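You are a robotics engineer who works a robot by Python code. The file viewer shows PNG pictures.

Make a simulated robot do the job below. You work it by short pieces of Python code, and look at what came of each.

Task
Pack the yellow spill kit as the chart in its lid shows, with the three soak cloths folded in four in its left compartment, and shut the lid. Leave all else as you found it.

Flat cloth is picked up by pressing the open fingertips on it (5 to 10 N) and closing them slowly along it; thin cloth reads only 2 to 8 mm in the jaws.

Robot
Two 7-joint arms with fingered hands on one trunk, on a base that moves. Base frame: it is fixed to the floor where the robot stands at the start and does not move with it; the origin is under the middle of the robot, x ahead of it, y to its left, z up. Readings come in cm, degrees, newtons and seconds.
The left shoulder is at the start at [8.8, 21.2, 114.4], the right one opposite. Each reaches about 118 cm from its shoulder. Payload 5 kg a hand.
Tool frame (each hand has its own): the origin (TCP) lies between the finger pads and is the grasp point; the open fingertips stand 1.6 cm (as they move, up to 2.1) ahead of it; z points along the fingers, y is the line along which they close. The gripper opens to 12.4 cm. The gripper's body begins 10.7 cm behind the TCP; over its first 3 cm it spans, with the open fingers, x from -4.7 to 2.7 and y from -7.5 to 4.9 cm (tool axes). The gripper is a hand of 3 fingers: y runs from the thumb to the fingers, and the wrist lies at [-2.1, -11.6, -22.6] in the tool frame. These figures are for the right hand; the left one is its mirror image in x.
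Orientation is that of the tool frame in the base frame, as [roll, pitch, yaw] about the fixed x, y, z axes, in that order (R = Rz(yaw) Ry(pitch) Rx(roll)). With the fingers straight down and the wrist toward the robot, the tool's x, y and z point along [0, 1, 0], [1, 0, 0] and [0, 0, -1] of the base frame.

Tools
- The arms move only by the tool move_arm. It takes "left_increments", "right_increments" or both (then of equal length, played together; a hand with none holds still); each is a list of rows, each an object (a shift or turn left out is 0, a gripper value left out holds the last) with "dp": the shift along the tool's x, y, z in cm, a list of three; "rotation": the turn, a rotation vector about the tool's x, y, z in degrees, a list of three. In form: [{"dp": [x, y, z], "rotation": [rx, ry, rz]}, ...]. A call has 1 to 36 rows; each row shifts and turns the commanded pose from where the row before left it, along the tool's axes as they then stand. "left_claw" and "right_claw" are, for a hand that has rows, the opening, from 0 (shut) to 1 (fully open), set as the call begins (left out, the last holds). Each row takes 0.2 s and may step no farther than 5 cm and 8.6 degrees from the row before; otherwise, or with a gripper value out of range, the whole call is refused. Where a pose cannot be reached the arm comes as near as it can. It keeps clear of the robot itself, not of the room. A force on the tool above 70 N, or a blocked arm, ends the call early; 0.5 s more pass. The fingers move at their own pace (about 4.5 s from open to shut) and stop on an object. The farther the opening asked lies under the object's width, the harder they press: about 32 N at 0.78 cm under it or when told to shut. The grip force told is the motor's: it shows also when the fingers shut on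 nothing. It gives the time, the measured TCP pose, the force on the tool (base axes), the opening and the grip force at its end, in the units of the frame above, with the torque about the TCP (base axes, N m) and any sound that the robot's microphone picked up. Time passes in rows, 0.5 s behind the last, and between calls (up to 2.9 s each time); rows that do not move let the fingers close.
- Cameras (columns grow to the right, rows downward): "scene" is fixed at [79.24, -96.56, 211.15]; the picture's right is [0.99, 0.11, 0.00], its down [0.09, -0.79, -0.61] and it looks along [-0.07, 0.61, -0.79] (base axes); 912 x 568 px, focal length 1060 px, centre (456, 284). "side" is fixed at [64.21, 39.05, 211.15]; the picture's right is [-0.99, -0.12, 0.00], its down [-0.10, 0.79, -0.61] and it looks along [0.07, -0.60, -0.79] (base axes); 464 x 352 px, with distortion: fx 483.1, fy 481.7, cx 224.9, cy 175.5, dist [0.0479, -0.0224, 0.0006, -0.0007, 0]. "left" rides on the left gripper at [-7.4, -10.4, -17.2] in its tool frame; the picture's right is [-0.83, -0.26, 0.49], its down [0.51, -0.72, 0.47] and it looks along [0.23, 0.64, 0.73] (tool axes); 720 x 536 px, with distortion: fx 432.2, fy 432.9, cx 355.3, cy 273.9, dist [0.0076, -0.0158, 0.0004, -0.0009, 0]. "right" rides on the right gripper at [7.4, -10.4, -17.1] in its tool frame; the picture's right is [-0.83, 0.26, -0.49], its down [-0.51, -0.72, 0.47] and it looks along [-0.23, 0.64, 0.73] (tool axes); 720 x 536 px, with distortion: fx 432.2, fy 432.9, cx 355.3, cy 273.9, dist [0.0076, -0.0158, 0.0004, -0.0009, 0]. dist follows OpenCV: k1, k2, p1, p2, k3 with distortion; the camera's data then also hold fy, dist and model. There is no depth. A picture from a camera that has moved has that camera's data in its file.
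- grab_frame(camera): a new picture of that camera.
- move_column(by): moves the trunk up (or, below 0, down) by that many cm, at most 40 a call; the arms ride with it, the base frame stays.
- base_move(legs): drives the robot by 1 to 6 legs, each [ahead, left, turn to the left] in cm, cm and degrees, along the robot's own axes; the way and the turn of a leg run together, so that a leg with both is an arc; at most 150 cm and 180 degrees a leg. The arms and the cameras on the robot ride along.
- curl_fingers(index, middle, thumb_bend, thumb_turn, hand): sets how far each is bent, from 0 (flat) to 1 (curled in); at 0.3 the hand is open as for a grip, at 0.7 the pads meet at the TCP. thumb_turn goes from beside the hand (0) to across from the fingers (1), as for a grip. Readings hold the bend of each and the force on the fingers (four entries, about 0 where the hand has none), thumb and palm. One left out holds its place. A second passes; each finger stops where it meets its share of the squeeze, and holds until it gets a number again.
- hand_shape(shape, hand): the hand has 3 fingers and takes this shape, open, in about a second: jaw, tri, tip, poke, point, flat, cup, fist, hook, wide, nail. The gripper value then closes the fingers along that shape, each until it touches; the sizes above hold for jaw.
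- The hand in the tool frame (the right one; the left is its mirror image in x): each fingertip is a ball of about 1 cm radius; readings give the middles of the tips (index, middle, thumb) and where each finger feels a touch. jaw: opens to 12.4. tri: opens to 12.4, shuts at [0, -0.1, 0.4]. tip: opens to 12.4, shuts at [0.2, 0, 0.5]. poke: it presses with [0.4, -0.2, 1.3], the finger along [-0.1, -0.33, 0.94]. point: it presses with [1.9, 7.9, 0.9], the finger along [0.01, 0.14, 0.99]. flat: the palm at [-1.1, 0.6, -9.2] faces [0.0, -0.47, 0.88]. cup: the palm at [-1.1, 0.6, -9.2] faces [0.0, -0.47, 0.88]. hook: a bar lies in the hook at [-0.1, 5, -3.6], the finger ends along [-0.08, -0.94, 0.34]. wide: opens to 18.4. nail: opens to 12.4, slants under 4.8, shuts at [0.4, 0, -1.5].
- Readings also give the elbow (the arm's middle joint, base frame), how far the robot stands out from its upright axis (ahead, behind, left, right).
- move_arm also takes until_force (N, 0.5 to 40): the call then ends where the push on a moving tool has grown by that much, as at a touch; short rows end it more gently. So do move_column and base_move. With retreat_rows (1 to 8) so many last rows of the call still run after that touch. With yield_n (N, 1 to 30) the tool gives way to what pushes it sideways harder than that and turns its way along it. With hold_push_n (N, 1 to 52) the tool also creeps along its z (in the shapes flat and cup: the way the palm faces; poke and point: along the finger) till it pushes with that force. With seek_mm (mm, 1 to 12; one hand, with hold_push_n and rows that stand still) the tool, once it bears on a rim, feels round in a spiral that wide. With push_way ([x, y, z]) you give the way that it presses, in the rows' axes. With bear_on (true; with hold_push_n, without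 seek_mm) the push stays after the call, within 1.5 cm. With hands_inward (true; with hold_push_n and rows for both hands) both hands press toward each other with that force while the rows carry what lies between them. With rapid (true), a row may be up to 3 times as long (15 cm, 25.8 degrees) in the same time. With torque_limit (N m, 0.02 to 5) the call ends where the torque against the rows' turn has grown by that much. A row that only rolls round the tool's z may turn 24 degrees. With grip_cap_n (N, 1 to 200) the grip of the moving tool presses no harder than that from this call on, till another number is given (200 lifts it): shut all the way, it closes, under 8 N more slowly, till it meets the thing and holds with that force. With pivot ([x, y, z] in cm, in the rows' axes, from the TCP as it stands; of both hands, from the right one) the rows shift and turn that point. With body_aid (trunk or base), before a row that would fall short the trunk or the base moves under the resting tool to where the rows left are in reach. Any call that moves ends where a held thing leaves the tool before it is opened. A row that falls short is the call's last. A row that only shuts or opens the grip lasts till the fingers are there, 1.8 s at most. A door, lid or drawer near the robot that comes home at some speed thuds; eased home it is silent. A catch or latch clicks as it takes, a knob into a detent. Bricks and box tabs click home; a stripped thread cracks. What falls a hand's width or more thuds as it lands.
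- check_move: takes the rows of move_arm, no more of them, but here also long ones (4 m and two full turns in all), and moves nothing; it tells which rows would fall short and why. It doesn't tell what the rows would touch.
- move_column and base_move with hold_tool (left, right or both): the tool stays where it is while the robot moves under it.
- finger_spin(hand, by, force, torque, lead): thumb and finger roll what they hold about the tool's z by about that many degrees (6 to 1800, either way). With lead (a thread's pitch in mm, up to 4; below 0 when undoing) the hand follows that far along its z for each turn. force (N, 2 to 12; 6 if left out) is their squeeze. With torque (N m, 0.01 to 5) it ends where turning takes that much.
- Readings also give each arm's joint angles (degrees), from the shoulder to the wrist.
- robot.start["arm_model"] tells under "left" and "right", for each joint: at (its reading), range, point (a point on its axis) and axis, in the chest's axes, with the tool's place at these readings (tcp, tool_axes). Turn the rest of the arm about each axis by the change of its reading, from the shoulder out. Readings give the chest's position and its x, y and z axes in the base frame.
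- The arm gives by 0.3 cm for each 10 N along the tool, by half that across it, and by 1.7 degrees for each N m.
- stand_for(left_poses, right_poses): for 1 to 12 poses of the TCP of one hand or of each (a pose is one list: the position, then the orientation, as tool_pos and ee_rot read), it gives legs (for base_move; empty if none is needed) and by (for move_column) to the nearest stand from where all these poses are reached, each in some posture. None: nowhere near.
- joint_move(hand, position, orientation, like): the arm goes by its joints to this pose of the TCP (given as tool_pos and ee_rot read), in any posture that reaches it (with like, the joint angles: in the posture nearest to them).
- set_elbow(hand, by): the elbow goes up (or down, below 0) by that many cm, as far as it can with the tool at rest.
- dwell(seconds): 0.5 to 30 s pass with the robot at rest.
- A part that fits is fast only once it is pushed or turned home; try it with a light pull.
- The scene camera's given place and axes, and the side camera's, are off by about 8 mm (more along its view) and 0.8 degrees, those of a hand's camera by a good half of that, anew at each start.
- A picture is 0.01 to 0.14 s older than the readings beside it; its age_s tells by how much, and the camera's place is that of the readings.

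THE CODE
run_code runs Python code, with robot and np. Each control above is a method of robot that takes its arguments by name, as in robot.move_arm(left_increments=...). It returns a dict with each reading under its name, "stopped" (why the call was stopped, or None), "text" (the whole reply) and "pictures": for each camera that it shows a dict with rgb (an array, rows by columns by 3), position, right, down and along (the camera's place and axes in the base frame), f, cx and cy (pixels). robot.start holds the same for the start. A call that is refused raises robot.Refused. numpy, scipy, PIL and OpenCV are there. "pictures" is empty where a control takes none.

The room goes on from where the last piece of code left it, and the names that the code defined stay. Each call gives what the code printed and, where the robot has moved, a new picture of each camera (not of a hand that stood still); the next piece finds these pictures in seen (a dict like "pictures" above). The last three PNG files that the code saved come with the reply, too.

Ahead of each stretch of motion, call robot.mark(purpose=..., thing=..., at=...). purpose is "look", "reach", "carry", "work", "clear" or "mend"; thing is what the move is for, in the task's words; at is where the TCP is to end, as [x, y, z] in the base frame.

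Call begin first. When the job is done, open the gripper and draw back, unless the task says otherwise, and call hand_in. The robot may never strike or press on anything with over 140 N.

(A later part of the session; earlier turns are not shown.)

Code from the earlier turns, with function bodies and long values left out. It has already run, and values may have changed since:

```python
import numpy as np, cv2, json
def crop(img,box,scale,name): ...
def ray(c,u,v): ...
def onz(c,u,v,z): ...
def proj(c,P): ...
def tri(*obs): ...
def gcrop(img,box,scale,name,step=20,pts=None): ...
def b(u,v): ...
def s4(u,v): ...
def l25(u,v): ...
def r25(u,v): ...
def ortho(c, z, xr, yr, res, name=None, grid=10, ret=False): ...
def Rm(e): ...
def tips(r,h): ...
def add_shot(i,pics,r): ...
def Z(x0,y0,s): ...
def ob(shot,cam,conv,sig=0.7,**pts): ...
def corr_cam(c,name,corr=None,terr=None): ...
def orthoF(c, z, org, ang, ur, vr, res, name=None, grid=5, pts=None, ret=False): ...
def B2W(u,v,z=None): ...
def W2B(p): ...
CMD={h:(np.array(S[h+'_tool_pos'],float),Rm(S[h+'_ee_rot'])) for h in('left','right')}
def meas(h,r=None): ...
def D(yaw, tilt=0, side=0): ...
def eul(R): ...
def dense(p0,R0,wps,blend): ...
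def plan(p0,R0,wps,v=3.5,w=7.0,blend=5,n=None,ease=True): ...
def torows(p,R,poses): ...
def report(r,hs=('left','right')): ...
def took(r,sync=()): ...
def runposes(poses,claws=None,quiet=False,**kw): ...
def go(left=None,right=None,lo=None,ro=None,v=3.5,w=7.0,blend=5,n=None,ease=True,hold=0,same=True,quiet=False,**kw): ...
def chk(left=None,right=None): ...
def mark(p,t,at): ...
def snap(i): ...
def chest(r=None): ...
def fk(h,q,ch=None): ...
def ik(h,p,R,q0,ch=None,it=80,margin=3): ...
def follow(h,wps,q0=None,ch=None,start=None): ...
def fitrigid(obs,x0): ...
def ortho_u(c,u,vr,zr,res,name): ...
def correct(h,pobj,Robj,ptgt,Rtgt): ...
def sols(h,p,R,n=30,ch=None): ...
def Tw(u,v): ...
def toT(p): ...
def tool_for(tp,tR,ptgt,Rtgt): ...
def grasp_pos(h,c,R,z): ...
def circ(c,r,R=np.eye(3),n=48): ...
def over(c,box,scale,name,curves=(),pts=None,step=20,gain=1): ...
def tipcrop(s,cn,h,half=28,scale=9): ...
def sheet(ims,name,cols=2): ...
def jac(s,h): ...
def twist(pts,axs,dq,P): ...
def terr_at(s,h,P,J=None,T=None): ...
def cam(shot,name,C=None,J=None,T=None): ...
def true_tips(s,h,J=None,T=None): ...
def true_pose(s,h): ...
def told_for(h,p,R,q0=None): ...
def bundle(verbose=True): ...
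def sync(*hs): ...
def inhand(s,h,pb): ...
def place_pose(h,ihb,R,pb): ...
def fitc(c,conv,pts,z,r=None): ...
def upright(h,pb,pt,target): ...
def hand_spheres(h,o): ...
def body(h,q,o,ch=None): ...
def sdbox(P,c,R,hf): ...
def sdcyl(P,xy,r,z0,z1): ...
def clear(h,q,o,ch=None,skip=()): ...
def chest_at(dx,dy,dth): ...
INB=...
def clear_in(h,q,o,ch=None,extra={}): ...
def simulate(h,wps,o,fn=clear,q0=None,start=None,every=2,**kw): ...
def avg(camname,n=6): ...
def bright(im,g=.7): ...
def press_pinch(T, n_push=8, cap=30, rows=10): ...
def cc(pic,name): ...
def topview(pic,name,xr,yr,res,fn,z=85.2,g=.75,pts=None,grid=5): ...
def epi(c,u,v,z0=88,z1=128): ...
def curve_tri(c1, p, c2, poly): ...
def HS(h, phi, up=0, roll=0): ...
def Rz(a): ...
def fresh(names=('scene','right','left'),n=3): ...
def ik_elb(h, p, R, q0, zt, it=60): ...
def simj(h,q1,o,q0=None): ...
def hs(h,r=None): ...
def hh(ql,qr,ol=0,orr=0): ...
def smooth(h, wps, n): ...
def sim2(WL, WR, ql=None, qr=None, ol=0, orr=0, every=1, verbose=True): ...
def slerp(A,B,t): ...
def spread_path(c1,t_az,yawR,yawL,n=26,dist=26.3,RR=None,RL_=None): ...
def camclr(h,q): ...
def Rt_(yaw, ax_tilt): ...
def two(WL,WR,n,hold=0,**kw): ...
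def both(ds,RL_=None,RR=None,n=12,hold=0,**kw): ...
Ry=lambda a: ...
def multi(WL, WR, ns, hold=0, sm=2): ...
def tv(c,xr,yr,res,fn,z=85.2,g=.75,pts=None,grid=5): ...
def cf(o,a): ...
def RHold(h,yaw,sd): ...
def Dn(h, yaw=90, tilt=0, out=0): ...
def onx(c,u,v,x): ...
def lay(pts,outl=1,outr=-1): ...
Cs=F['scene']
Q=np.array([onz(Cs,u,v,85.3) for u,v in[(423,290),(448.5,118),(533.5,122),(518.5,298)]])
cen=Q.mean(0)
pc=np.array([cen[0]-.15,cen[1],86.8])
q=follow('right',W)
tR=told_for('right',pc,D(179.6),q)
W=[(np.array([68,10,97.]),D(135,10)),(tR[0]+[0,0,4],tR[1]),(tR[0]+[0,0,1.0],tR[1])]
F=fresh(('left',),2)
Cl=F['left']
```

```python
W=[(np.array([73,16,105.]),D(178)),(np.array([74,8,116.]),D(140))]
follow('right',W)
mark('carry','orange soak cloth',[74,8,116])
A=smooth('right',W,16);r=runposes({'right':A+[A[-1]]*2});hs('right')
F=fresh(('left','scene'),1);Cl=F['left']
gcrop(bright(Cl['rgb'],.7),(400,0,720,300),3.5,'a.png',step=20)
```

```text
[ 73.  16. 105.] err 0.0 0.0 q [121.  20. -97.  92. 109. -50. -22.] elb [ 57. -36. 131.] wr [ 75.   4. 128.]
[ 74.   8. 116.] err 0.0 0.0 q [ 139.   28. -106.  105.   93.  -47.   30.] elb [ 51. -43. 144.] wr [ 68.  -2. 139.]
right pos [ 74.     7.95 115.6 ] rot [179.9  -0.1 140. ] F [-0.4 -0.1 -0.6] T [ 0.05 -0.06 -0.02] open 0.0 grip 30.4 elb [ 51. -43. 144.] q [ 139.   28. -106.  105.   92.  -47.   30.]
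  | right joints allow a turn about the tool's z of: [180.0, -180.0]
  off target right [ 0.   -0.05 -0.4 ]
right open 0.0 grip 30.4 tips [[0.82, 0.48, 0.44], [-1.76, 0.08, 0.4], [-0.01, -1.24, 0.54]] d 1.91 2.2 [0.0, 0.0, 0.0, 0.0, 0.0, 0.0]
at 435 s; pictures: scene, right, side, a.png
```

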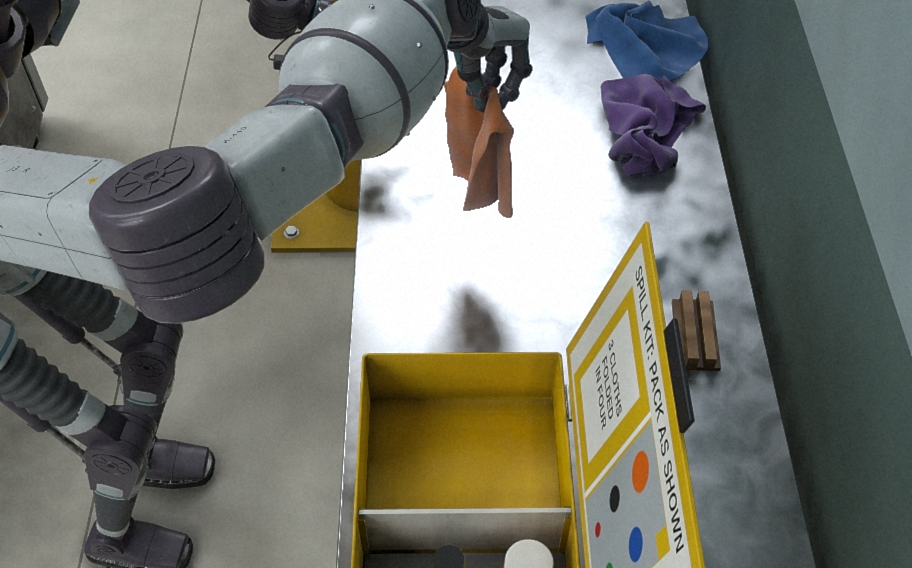

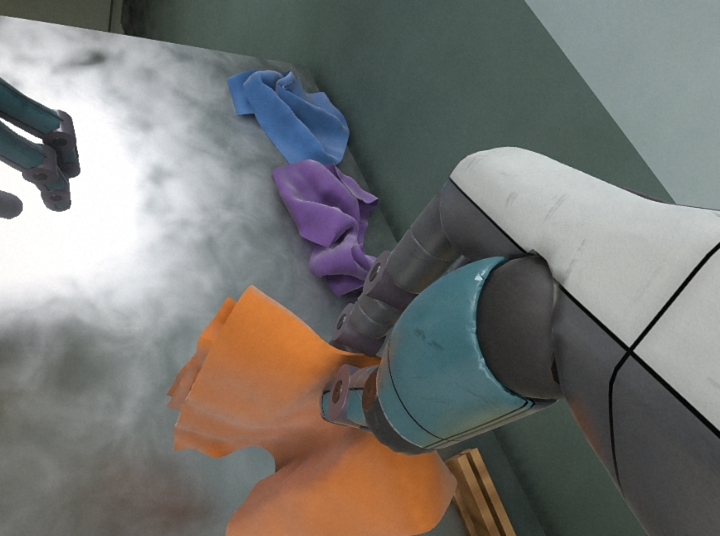

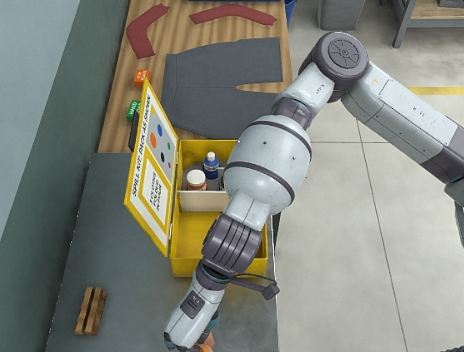

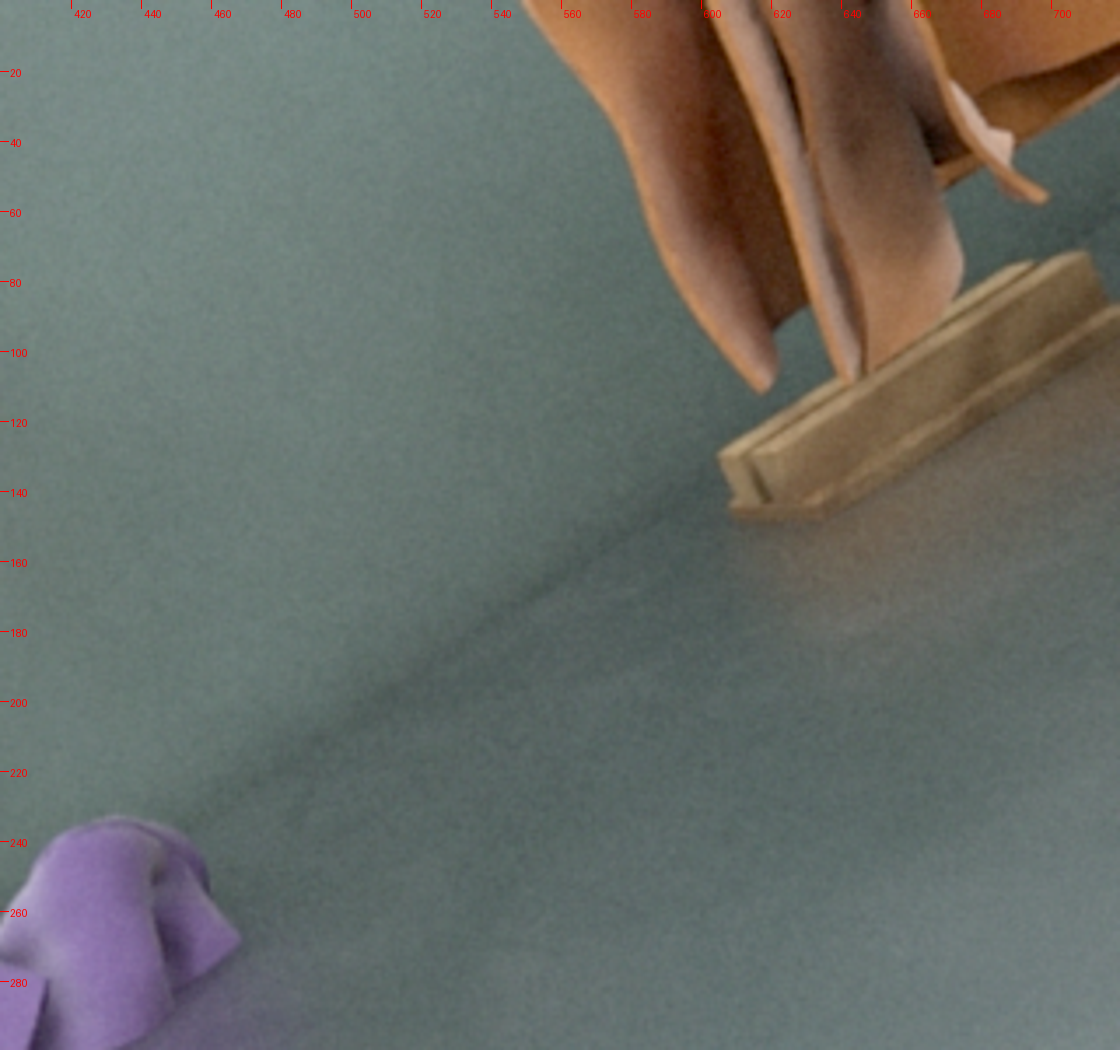

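```python
F=fresh(('right','scene','left'),1);Cs,Cr,Cl=F['scene'],F['right'],F['left']
gcrop(bright(Cs['rgb'],.6),(430,50,540,230),6,'a.png',step=10)
gcrop(bright(Cr['rgb'],.8),(150,270,480,536),3.5,'b.png',step=20)
pR_,RR_=CMD['right']
for nm,a,b in[('topL',(458,68),(250,286)),('botL',(453,176),(175,448)),('topR',(513,128),(458,483))]:
    X,e=tri((Cs,*a),(Cr,*b));print(nm,X,e,(RR_.T@(X-pR_)).round(1))
def BP(u,v,h): return B2W(u,v,85.6+h)
print(INB.keys())
W=[(BP(-15,22,27),D(110,-5)),(BP(-17,10,20),D(96.1,-10)),(BP(-11,10,17.5),D(96.1,-10)),(BP(-4,10,12.5),D(96.1,-12)),(BP(1,10,6.5),D(96.1,-14)),(BP(4,10,1.8),D(96.1,-15))]
q=follow('right',W);simulate('right',W,2.5,fn=clear_in);print(camclr('right',q))
```

```text
topL [ 69.7   12.97 115.59] [0.23, 0.23] [6.5 1.  0.4]
botL [69.21  9.21 98.17] [0.02, 0.02] [ 4.4 -2.2 17.8]
topR [ 77.6    2.12 115.37] [0.05, 0.05] [-6.5 -2.2  0.6]
dict_keys(['front', 'back', 'rightw', 'leftw', 'div', 'fin', 'O', 'B', 'G', 'lid'])
[ 58. -21. 113.] err 0.0 0.0 q [ 153.   66. -118.  138.   80.  -64.   55.] elb [ 30. -65. 140.] wr [ 50. -26. 136.]
[ 57. -33. 106.] err 0.0 0.0 q [ 151.   79. -124.  136.   74.  -69.   53.] elb [ 22. -70. 132.] wr [ 50. -36. 130.]
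[ 63. -32. 103.] err 0.0 0.0 q [ 147.   72. -126.  128.   73.  -63.   54.] elb [ 27. -68. 134.] wr [ 56. -35. 127.]
[ 70. -32.  98.] err 0.0 0.0 q [ 140.   63. -127.  117.   73.  -56.   53.] elb [ 34. -64. 135.] wr [ 64. -34. 123.]
[ 75. -31.  92.] err 0.0 0.0 q [ 133.   56. -127.  107.   75.  -50.   52.] elb [ 40. -61. 134.] wr [ 70. -34. 117.]
[ 78. -31.  87.] err 0.0 0.0 q [ 128.   51. -127.  100.   76.  -47.   50.] elb [ 43. -59. 132.] wr [ 73. -33. 112.]
{'ik': (np.float64(-0.0), [73.0, 7.0, 116.0]), 'back': (0.9, [78.0, -31.0, 87.0]), 'lid': (1.7, [78.0, -31.0, 87.0])} q [ 128.   51. -127.  100.   75.  -47.   50.] elb [ 43. -59. 132.]
9.4
at 436 s; pictures: a.png, b.png
```

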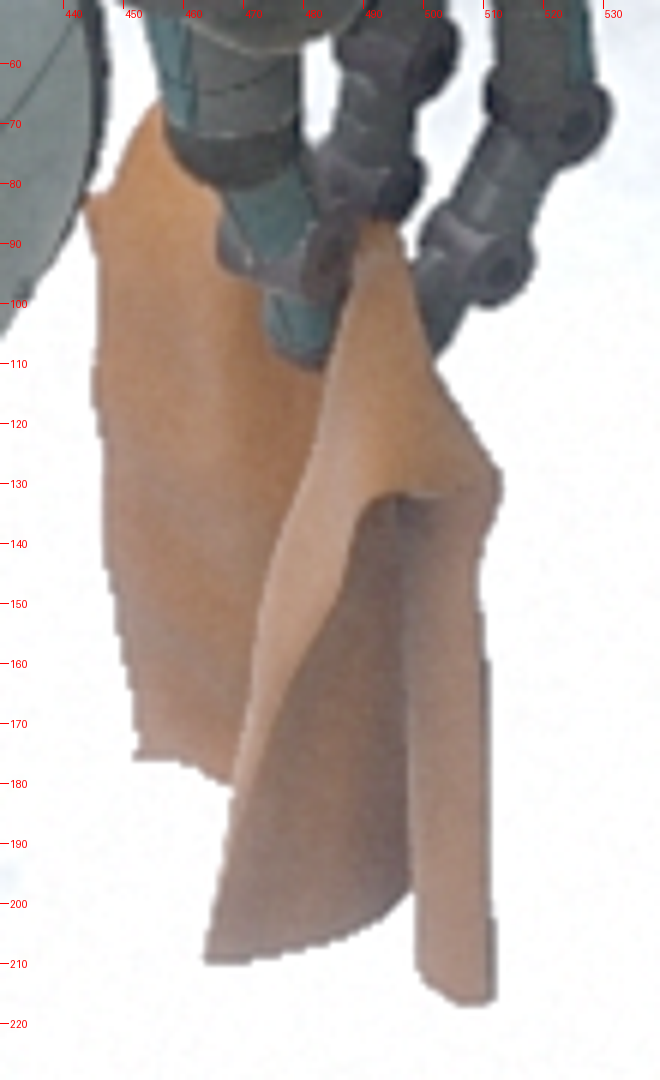

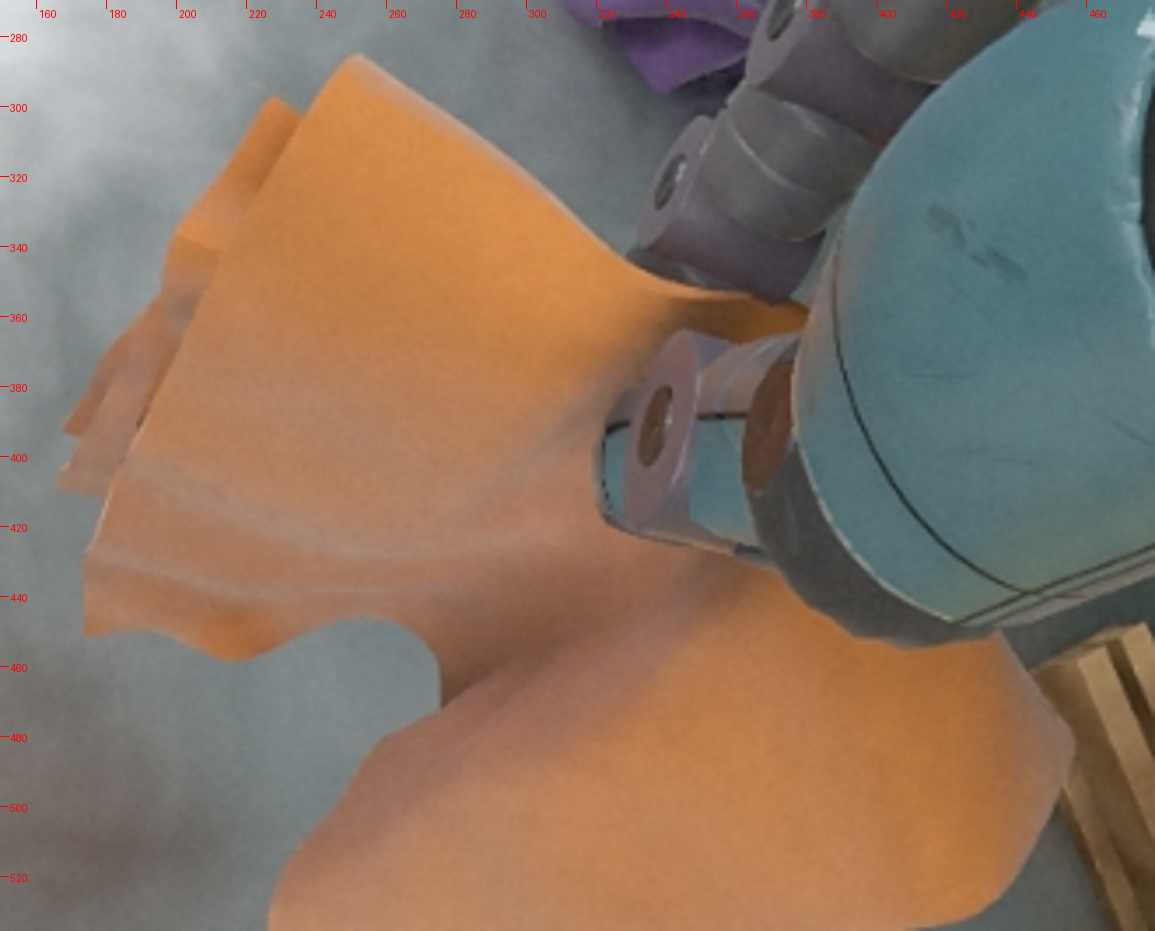

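```python
yb=96.1;V=9.85
print(told_for('right',BP(4.4,V,2),D(yb,-9),q)[0]-BP(4.4,V,2))
off=told_for('right',BP(4.4,V,2),D(yb,-9),q)[0]-BP(4.4,V,2)
W1=[(BP(-17,24,28),D(115,-6)),(BP(-20,V+2,20),D(yb+3,-14)),(BP(-17.5,V,15.6),D(yb,-16))]
W2=[(BP(-10,V,14.6),D(yb,-16)),(BP(-4,V,11.5),D(yb,-15)),(BP(.7,V,6.5),D(yb,-12)),(BP(4.4,V,2.0),D(yb,-9))]
W1=[(p+off,R_) for p,R_ in W1];W2=[(p+off,R_) for p,R_ in W2]
q=follow('right',W1+W2);simulate('right',W1+W2,0,fn=clear_in,every=1);print(clear_in('right',q,3.5))
P1=plan(*CMD['right'],W1,3,6,4)
P2=plan(*W1[-1],W2,1.5,6,3)
mark('carry','orange soak cloth',BP(4.4,V,2).round(1).tolist())
r=runposes({'right':P1+P2+[P2[-1]]});hs('right')
```

```text
[-0.09 -0.21 -0.02]
[ 56. -19. 114.] err 0.0 0.0 q [ 154.   65. -116.  139.   84.  -64.   52.] elb [ 30. -65. 140.] wr [ 48. -25. 137.]
[ 54. -32. 106.] err 0.0 0.0 q [ 152.   79. -124.  138.   78.  -72.   51.] elb [ 22. -70. 132.] wr [ 49. -35. 130.]
[ 57. -33. 101.] err 0.0 0.0 q [ 147.   77. -127.  134.   75.  -68.   52.] elb [ 24. -69. 132.] wr [ 52. -36. 126.]
[ 64. -33. 100.] err 0.0 0.0 q [ 144.   68. -126.  123.   77.  -63.   51.] elb [ 30. -67. 135.] wr [ 60. -35. 125.]
[ 70. -32.  97.] err 0.0 0.0 q [ 139.   62. -126.  115.   77.  -57.   51.] elb [ 35. -64. 135.] wr [ 65. -35. 122.]
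[ 75. -31.  92.] err 0.0 0.0 q [ 133.   57. -127.  109.   71.  -50.   53.] elb [ 39. -62. 134.] wr [ 69. -34. 117.]
[ 79. -31.  88.] err 0.0 0.0 q [ 128.   54. -127.  104.   66.  -44.   57.] elb [ 41. -60. 132.] wr [ 71. -34. 112.]
{'ik': (np.float64(-0.0), [73.0, 7.0, 116.0]), 'back': (1.7, [79.0, -31.0, 88.0])} q [ 128.   54. -126.  104.   66.  -44.   56.] elb [ 41. -60. 132.]
{'back': 1.7}
right pos [ 78.56 -30.98  87.6 ] rot [-170.9    0.1   96.1] F [-2.3 -1.2 10.3] T [0.01 0.14 0.04] open 0.0 grip 30.0 elb [ 41. -61. 130.] q [ 124.   55. -122.  103.   65.  -46.   55.]
  | right joints allow a turn about the tool's z of: [140.0, -190.0]
right open 0.0 grip 30.0 tips [[0.82, 0.48, 0.44], [-1.76, 0.08, 0.4], [-0.01, -1.24, 0.54]] d 1.91 2.2 [2.2, 0.0, 0.0, 0.0, 0.0, 0.0]
at 445 s; pictures: scene, right, side
```

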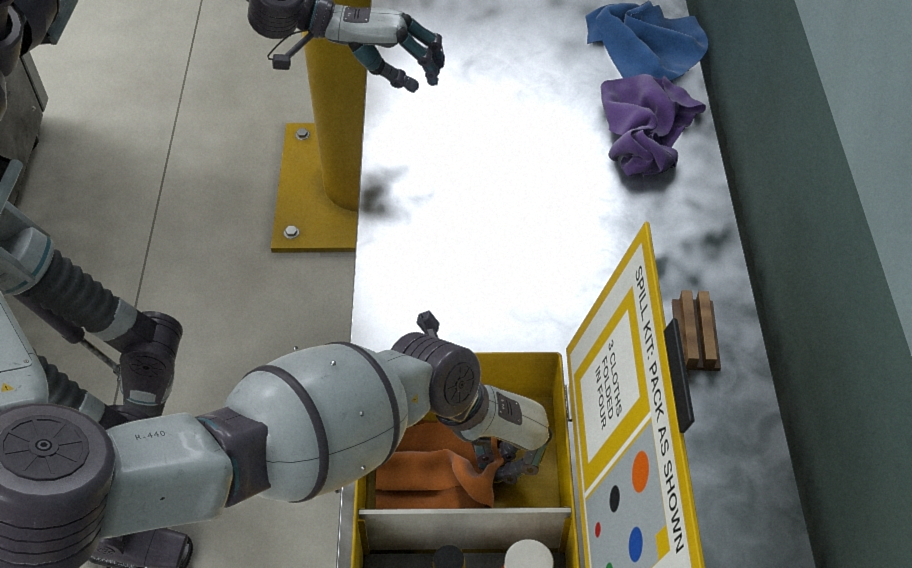

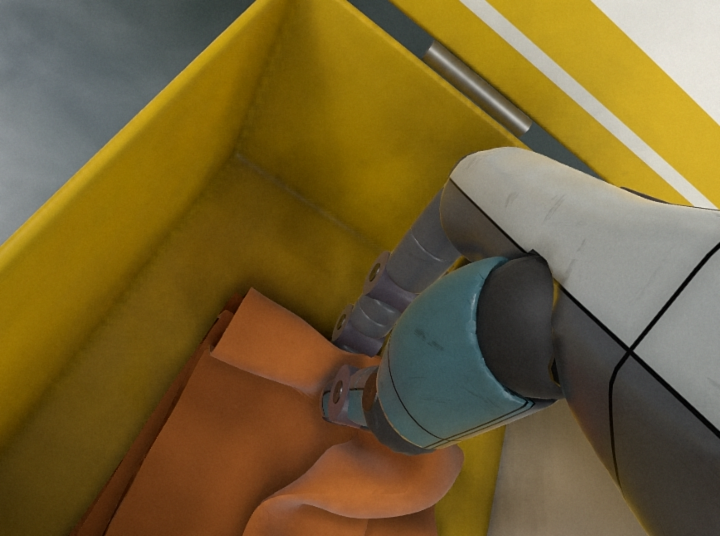

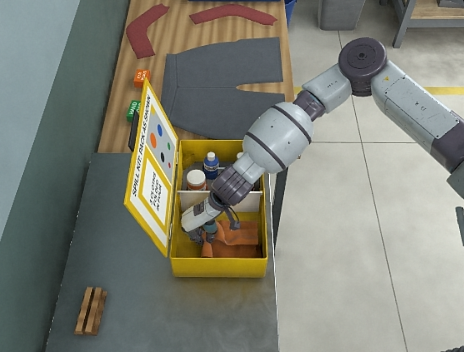

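```python
F=fresh(('right','scene','side'),3);Cs,Cr,Cd=F['scene'],F['right'],F['side']
gcrop(bright(Cs['rgb'],.6),(360,400,570,520),6,'a.png',step=10)
gcrop(bright(Cr['rgb'],.65),(60,260,500,536),3,'b.png',step=20)
gcrop(bright(Cd['rgb'],.6),(170,200,275,280),12,'c.png',step=10)
```

```text
at 445 s; pictures: a.png, b.png, c.png
```

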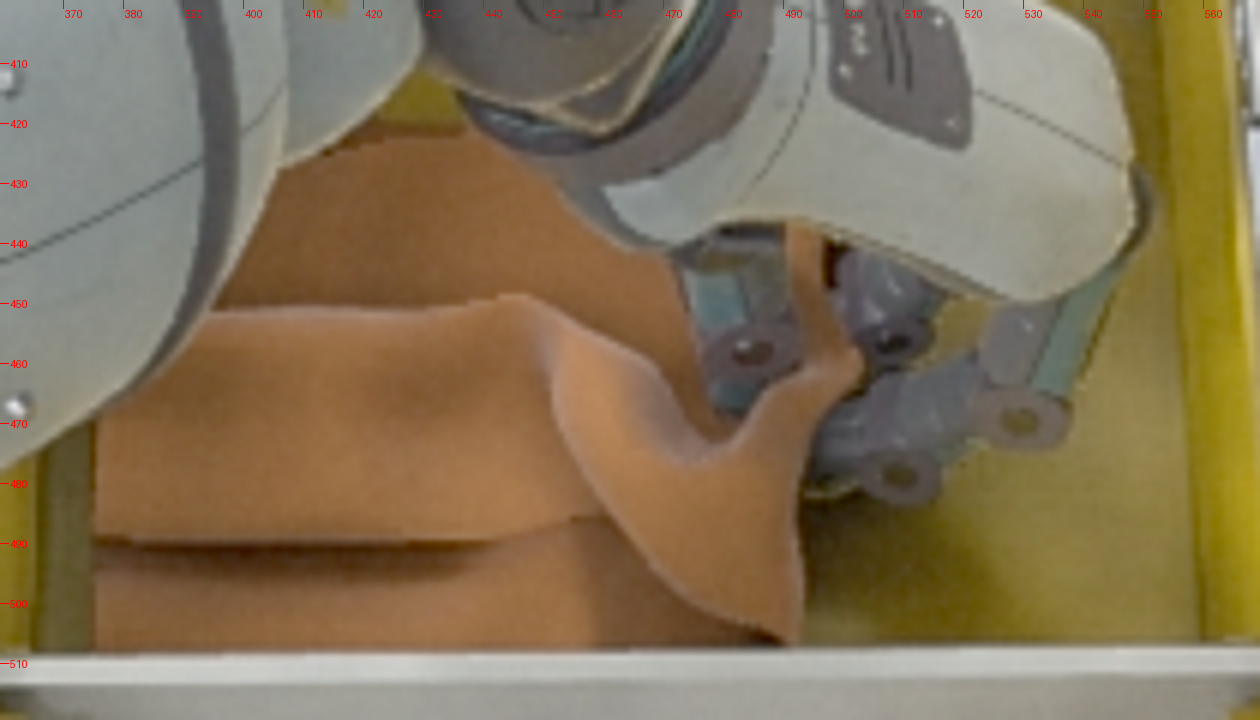

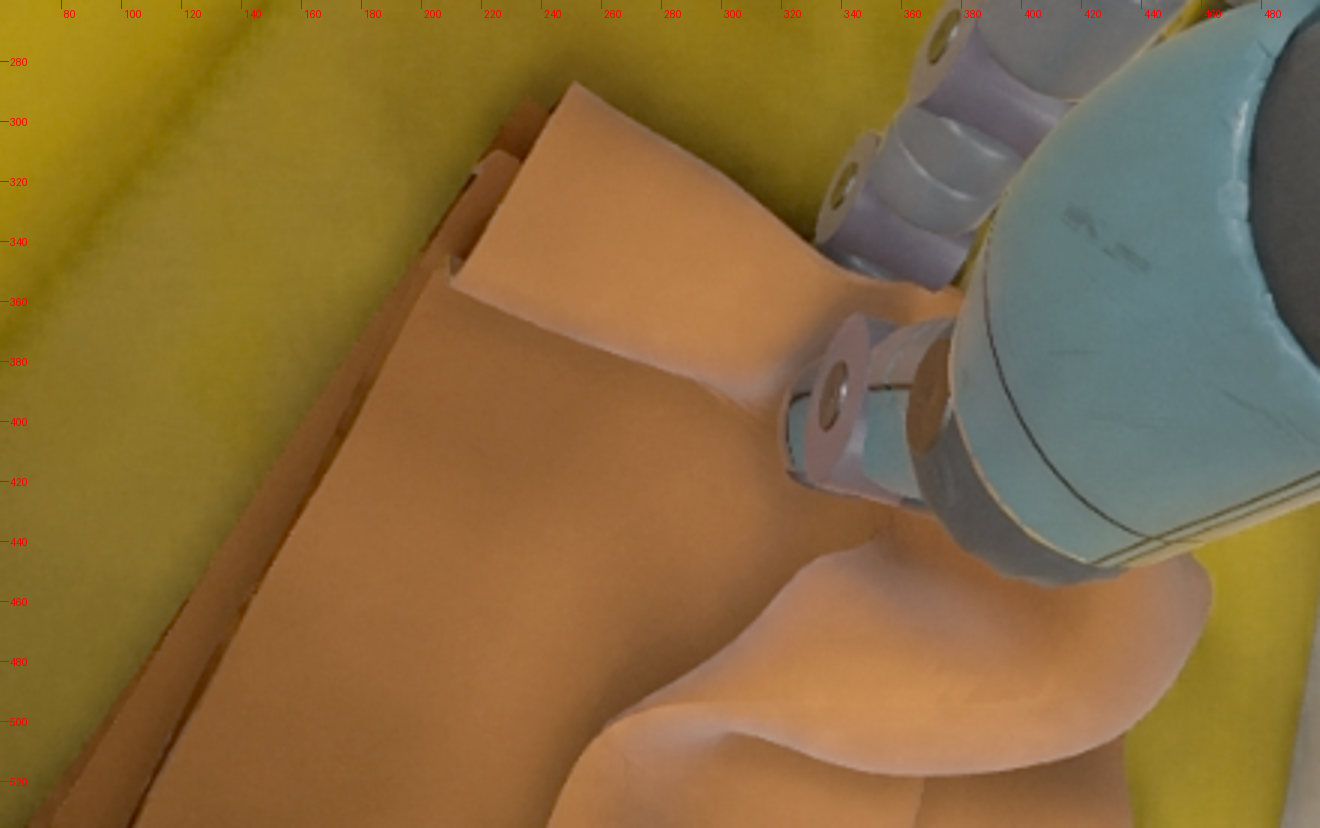

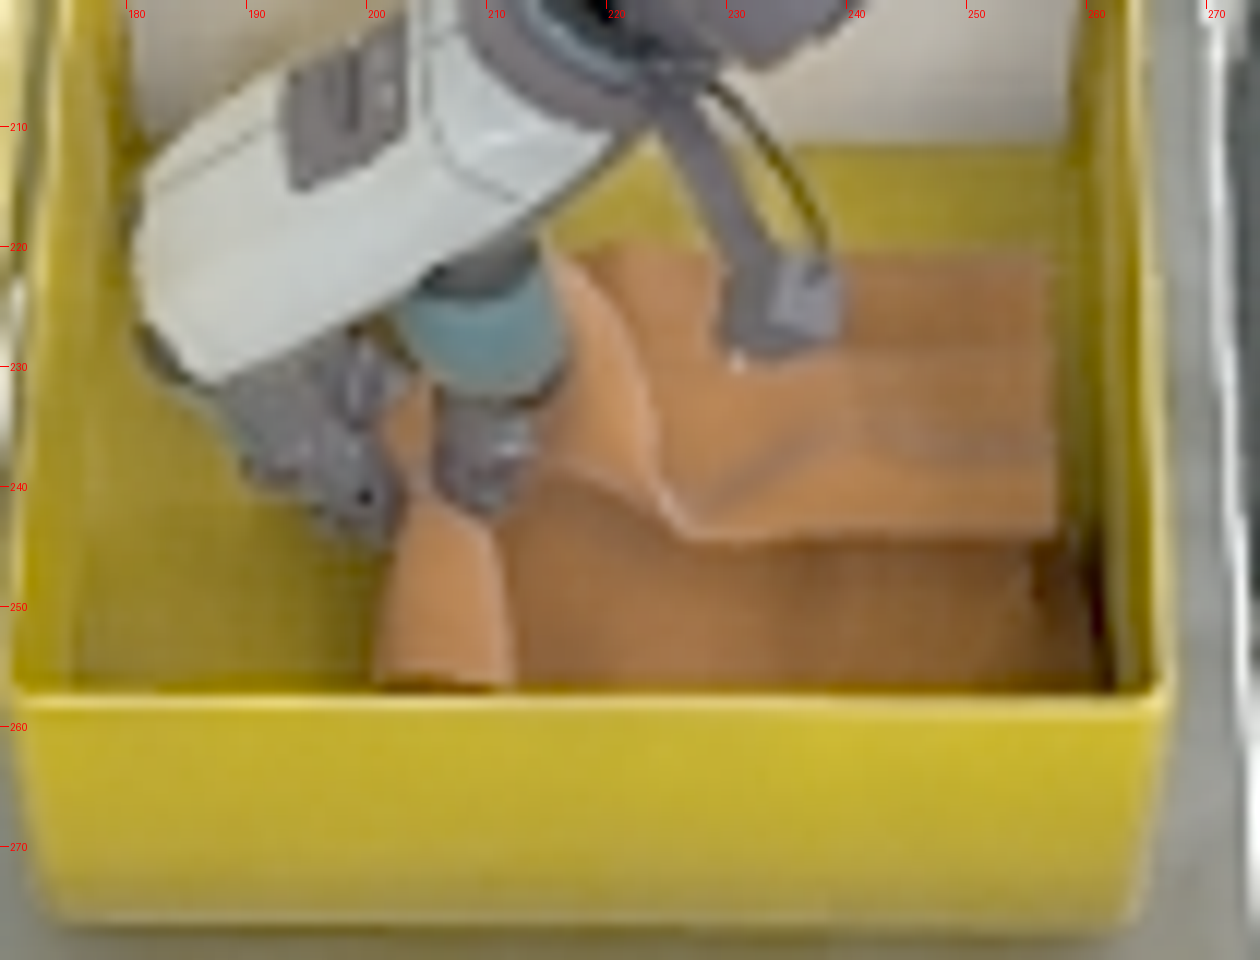

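```python
mark('clear','orange soak cloth',BP(3,V,18).round(1).tolist())
p0,R0=CMD['right']
r=go(right=[(p0+[0,0,.5],R0)],n=7,ease=False,ro=4.0,quiet=True)
W=[(p0+[.3,0,7],R0),(BP(1,V,17)+off,D(yb+15,-5))]
simulate('right',W,4,fn=clear_in,every=1)
r=go(right=W,v=2.2,blend=3,hold=1)
```

```text
{'back': (1.6, [79.0, -31.0, 91.0]), 'ik': (np.float64(-0.0), [79.0, -31.0, 89.0])} q [ 136.   64. -118.  112.   80.  -50.   31.] elb [ 34. -65. 134.]
right pos [ 75.27 -31.41 102.19] rot [-174.9    0.2  110.9] F [ 0.2 -0.3  0. ] T [0.07 0.04 0.02] open 3.86 grip 0.0 elb [ 34. -65. 134.] q [ 135.   64. -117.  112.   79.  -50.   31.]
  | right joints allow a turn about the tool's z of: [160.0, -190.0]
  off target right [ 0.06 -0.07 -0.39]
at 451 s; pictures: scene, right, side
```

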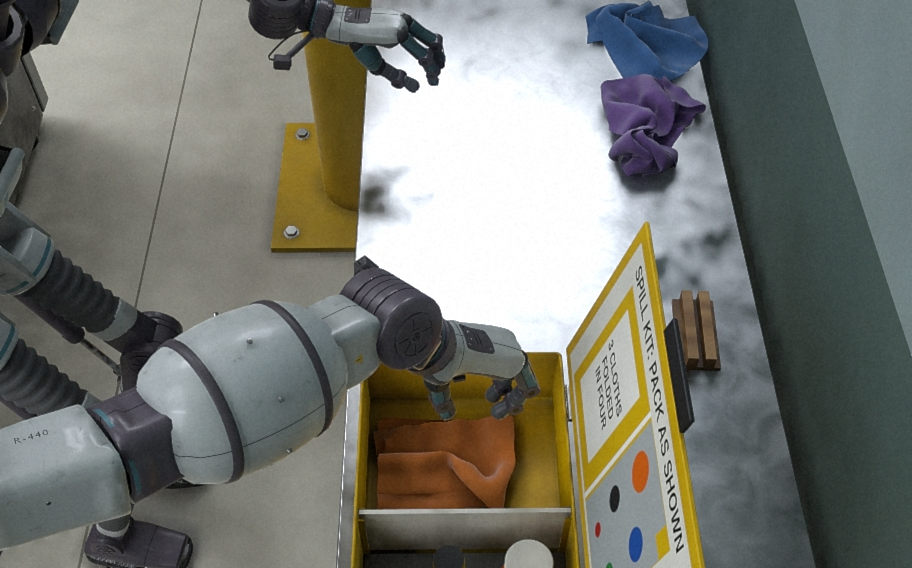

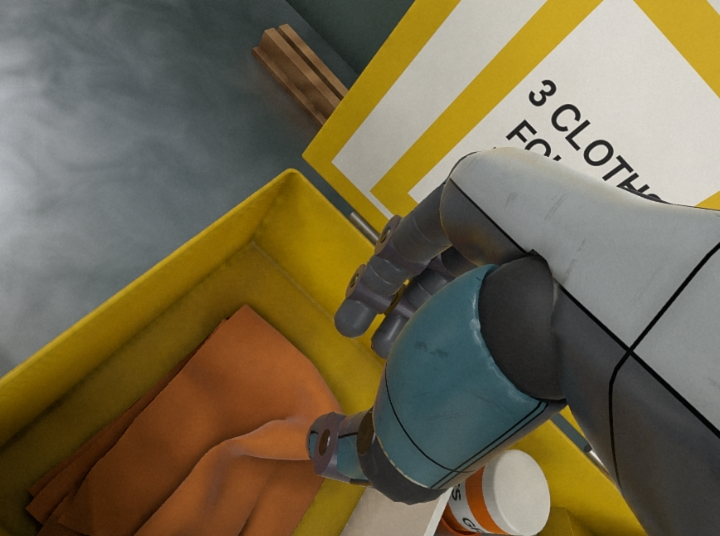

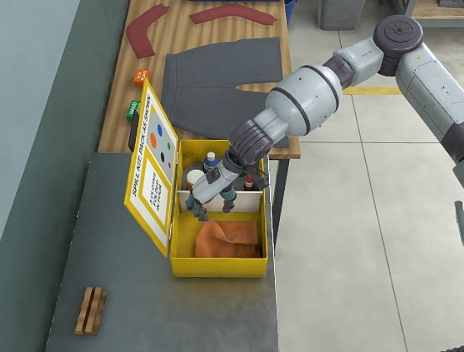

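```python
F=fresh(('right','scene','side'),3);Cs,Cr,Cd=F['scene'],F['right'],F['side']
gcrop(bright(Cs['rgb'],.6),(360,400,570,520),6,'a.png',step=10)
gcrop(bright(Cr['rgb'],.6),(0,280,400,536),3.3,'b.png',step=20)
gcrop(bright(Cd['rgb'],.6),(170,200,275,280),12,'c.png',step=10)
def uv(p): return W2B(p)[:2].round(1).tolist() if len(W2B(p))>1 else None
```

```text
at 451 s; pictures: a.png, b.png, c.png
```

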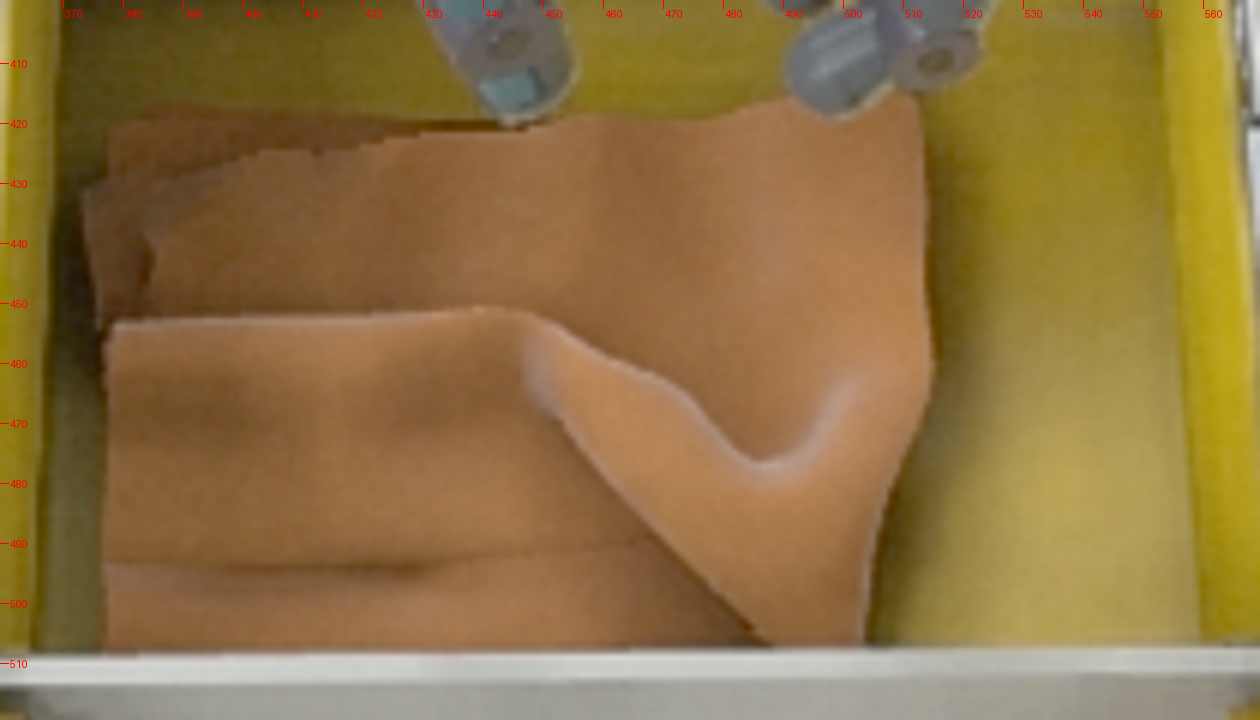

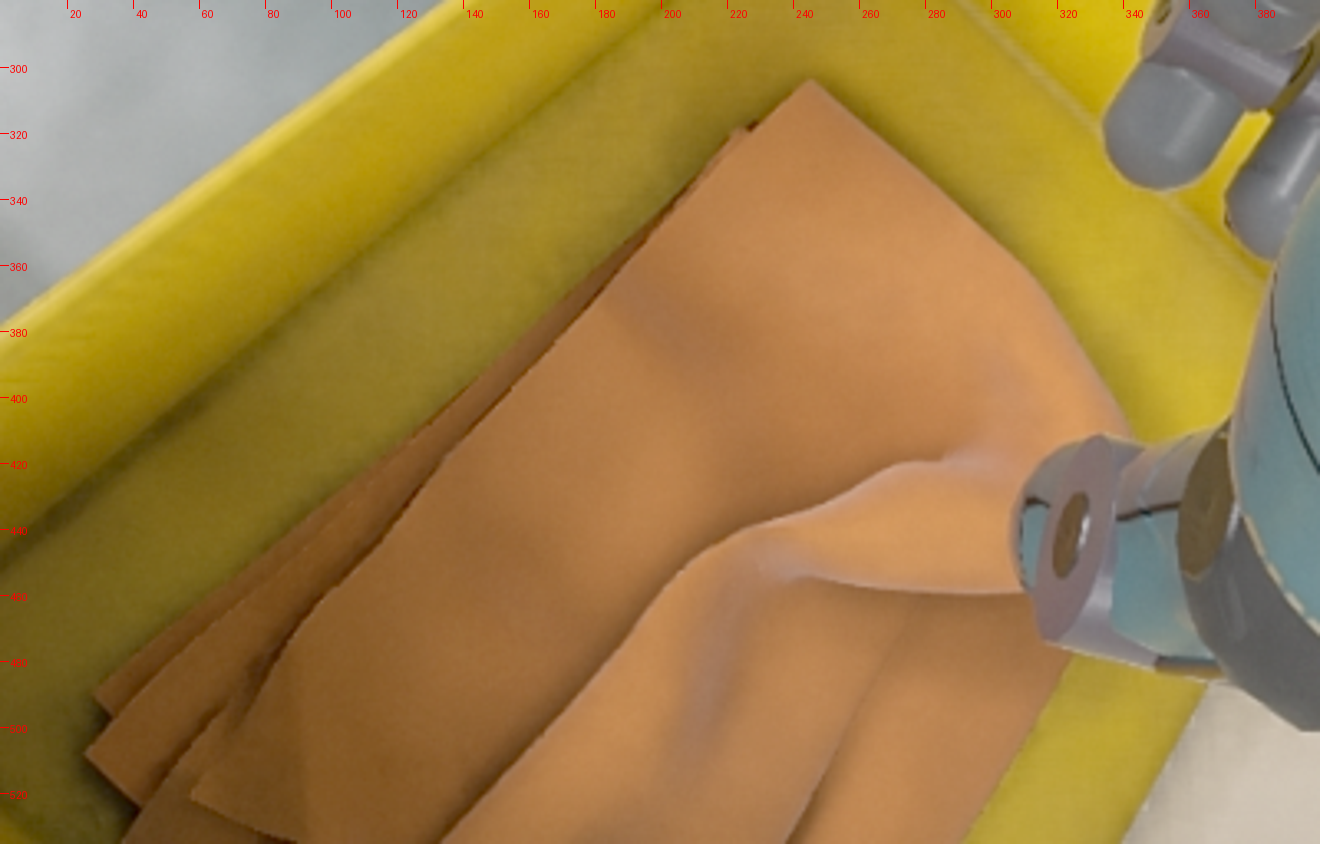

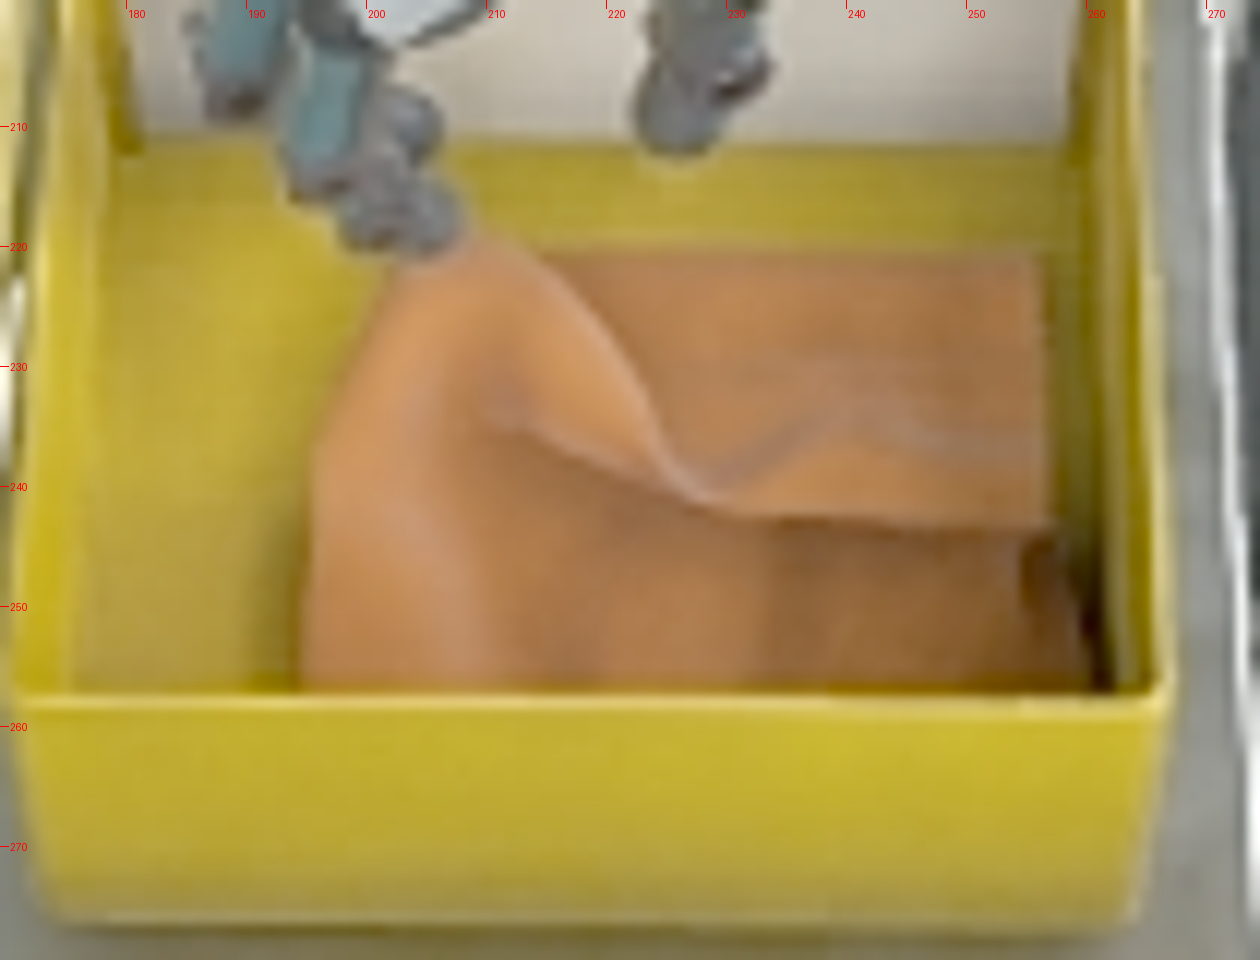

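```python
eR=[(135,535),(165,500),(190,470),(205,452),(228,438),(250,432),(270,421),(290,419)]
def b3(X): X=W2B(X);return [round(float(X[0]),1),round(float(X[1]),1),round(float(X[2]-85.6),1)]
for p in [(400,452),(420,452),(440,451),(448,452),(460,459),(470,463),(485,476)]:
    X,e=curve_tri(Cs,p,Cr,eR);print(p,b3(X),e)
for p in [(380,453),(400,452),(420,452),(440,451)]:
    X,e=curve_tri(Cs,p,Cd,[(257,243.5),(240,243),(229,242),(224,239)]);print('sd',p,b3(X),e)
for p in [(453,469),(465,485),(478,497),(488,506)]:
    X,e=curve_tri(Cs,p,Cr,[(235,450),(255,457),(280,459),(310,460)]);print('diag',p,b3(X),e, b3(curve_tri(Cs,p,Cd,[(226,240),(223,233),(219,226),(212,220)])[0]))
print([b3(onz(Cs,u,v,86.1)) for u,v in[(378,493),(420,494),(465,490),(378,420),(373,432),(384,437),(512,417),(515,462),(503,505)]],[b3(onz(Cd,u,v,86.0)) for u,v in[(256,221),(215,220.5)]])
```

```text
(400, 452) [-8.1, 11.3, 2.0] 0.02
(420, 452) [-5.5, 11.3, 1.9] 0.02
(440, 451) [-2.9, 11.2, 2.2] 0.02
(448, 452) [-1.8, 10.8, 2.6] 0.01
(460, 459) [-0.3, 9.8, 2.6] 0.01
(470, 463) [1.0, 9.2, 2.5] 0.0
(485, 476) [2.8, 7.9, 1.3] 0.18
sd (380, 453) [-10.8, 11.3, 1.7] 0.02
sd (400, 452) [-8.1, 11.3, 1.9] 0.03
sd (420, 452) [-5.5, 11.2, 2.0] 0.02
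sd (440, 451) [-2.9, 11.2, 2.3] 0.01
diag (453, 469) [-1.2, 8.1, 3.0] 0.0 [-1.2, 8.5, 2.4]
diag (465, 485) [0.3, 6.0, 2.7] 0.01 [0.3, 5.9, 2.9]
diag (478, 497) [1.7, 4.8, 1.4] 0.34 [1.9, 4.3, 2.8]
diag (488, 506) [2.6, 4.4, -0.5] 0.72 [2.7, 3.5, 1.9]
[[-10.9, 6.1, 0.5], [-5.5, 5.9, 0.5], [0.3, 6.4, 0.5], [-11.2, 17.0, 0.5], [-11.9, 15.1, 0.5], [-10.4, 14.3, 0.5], [6.9, 17.2, 0.5], [7.0, 10.4, 0.5], [5.2, 4.3, 0.5]] [[-11.0, 2.8, 0.4], [1.4, 2.7, 0.4]]
at 451 s; pictures: none, as the robot has not moved
```

```python
import inspect
F=fresh(['scene','side','right'],3)
from PIL import Image
Image.fromarray(F['scene']['rgb'].astype(np.uint8)).save('a_scene.png')
Image.fromarray(F['right']['rgb'].astype(np.uint8)).save('a_right.png')
Image.fromarray(F['side']['rgb'].astype(np.uint8)).resize((928,704),Image.LANCZOS).save('a_side.png')
```

```text
at 451 s; pictures: a_scene.png, a_right.png, a_side.png
```

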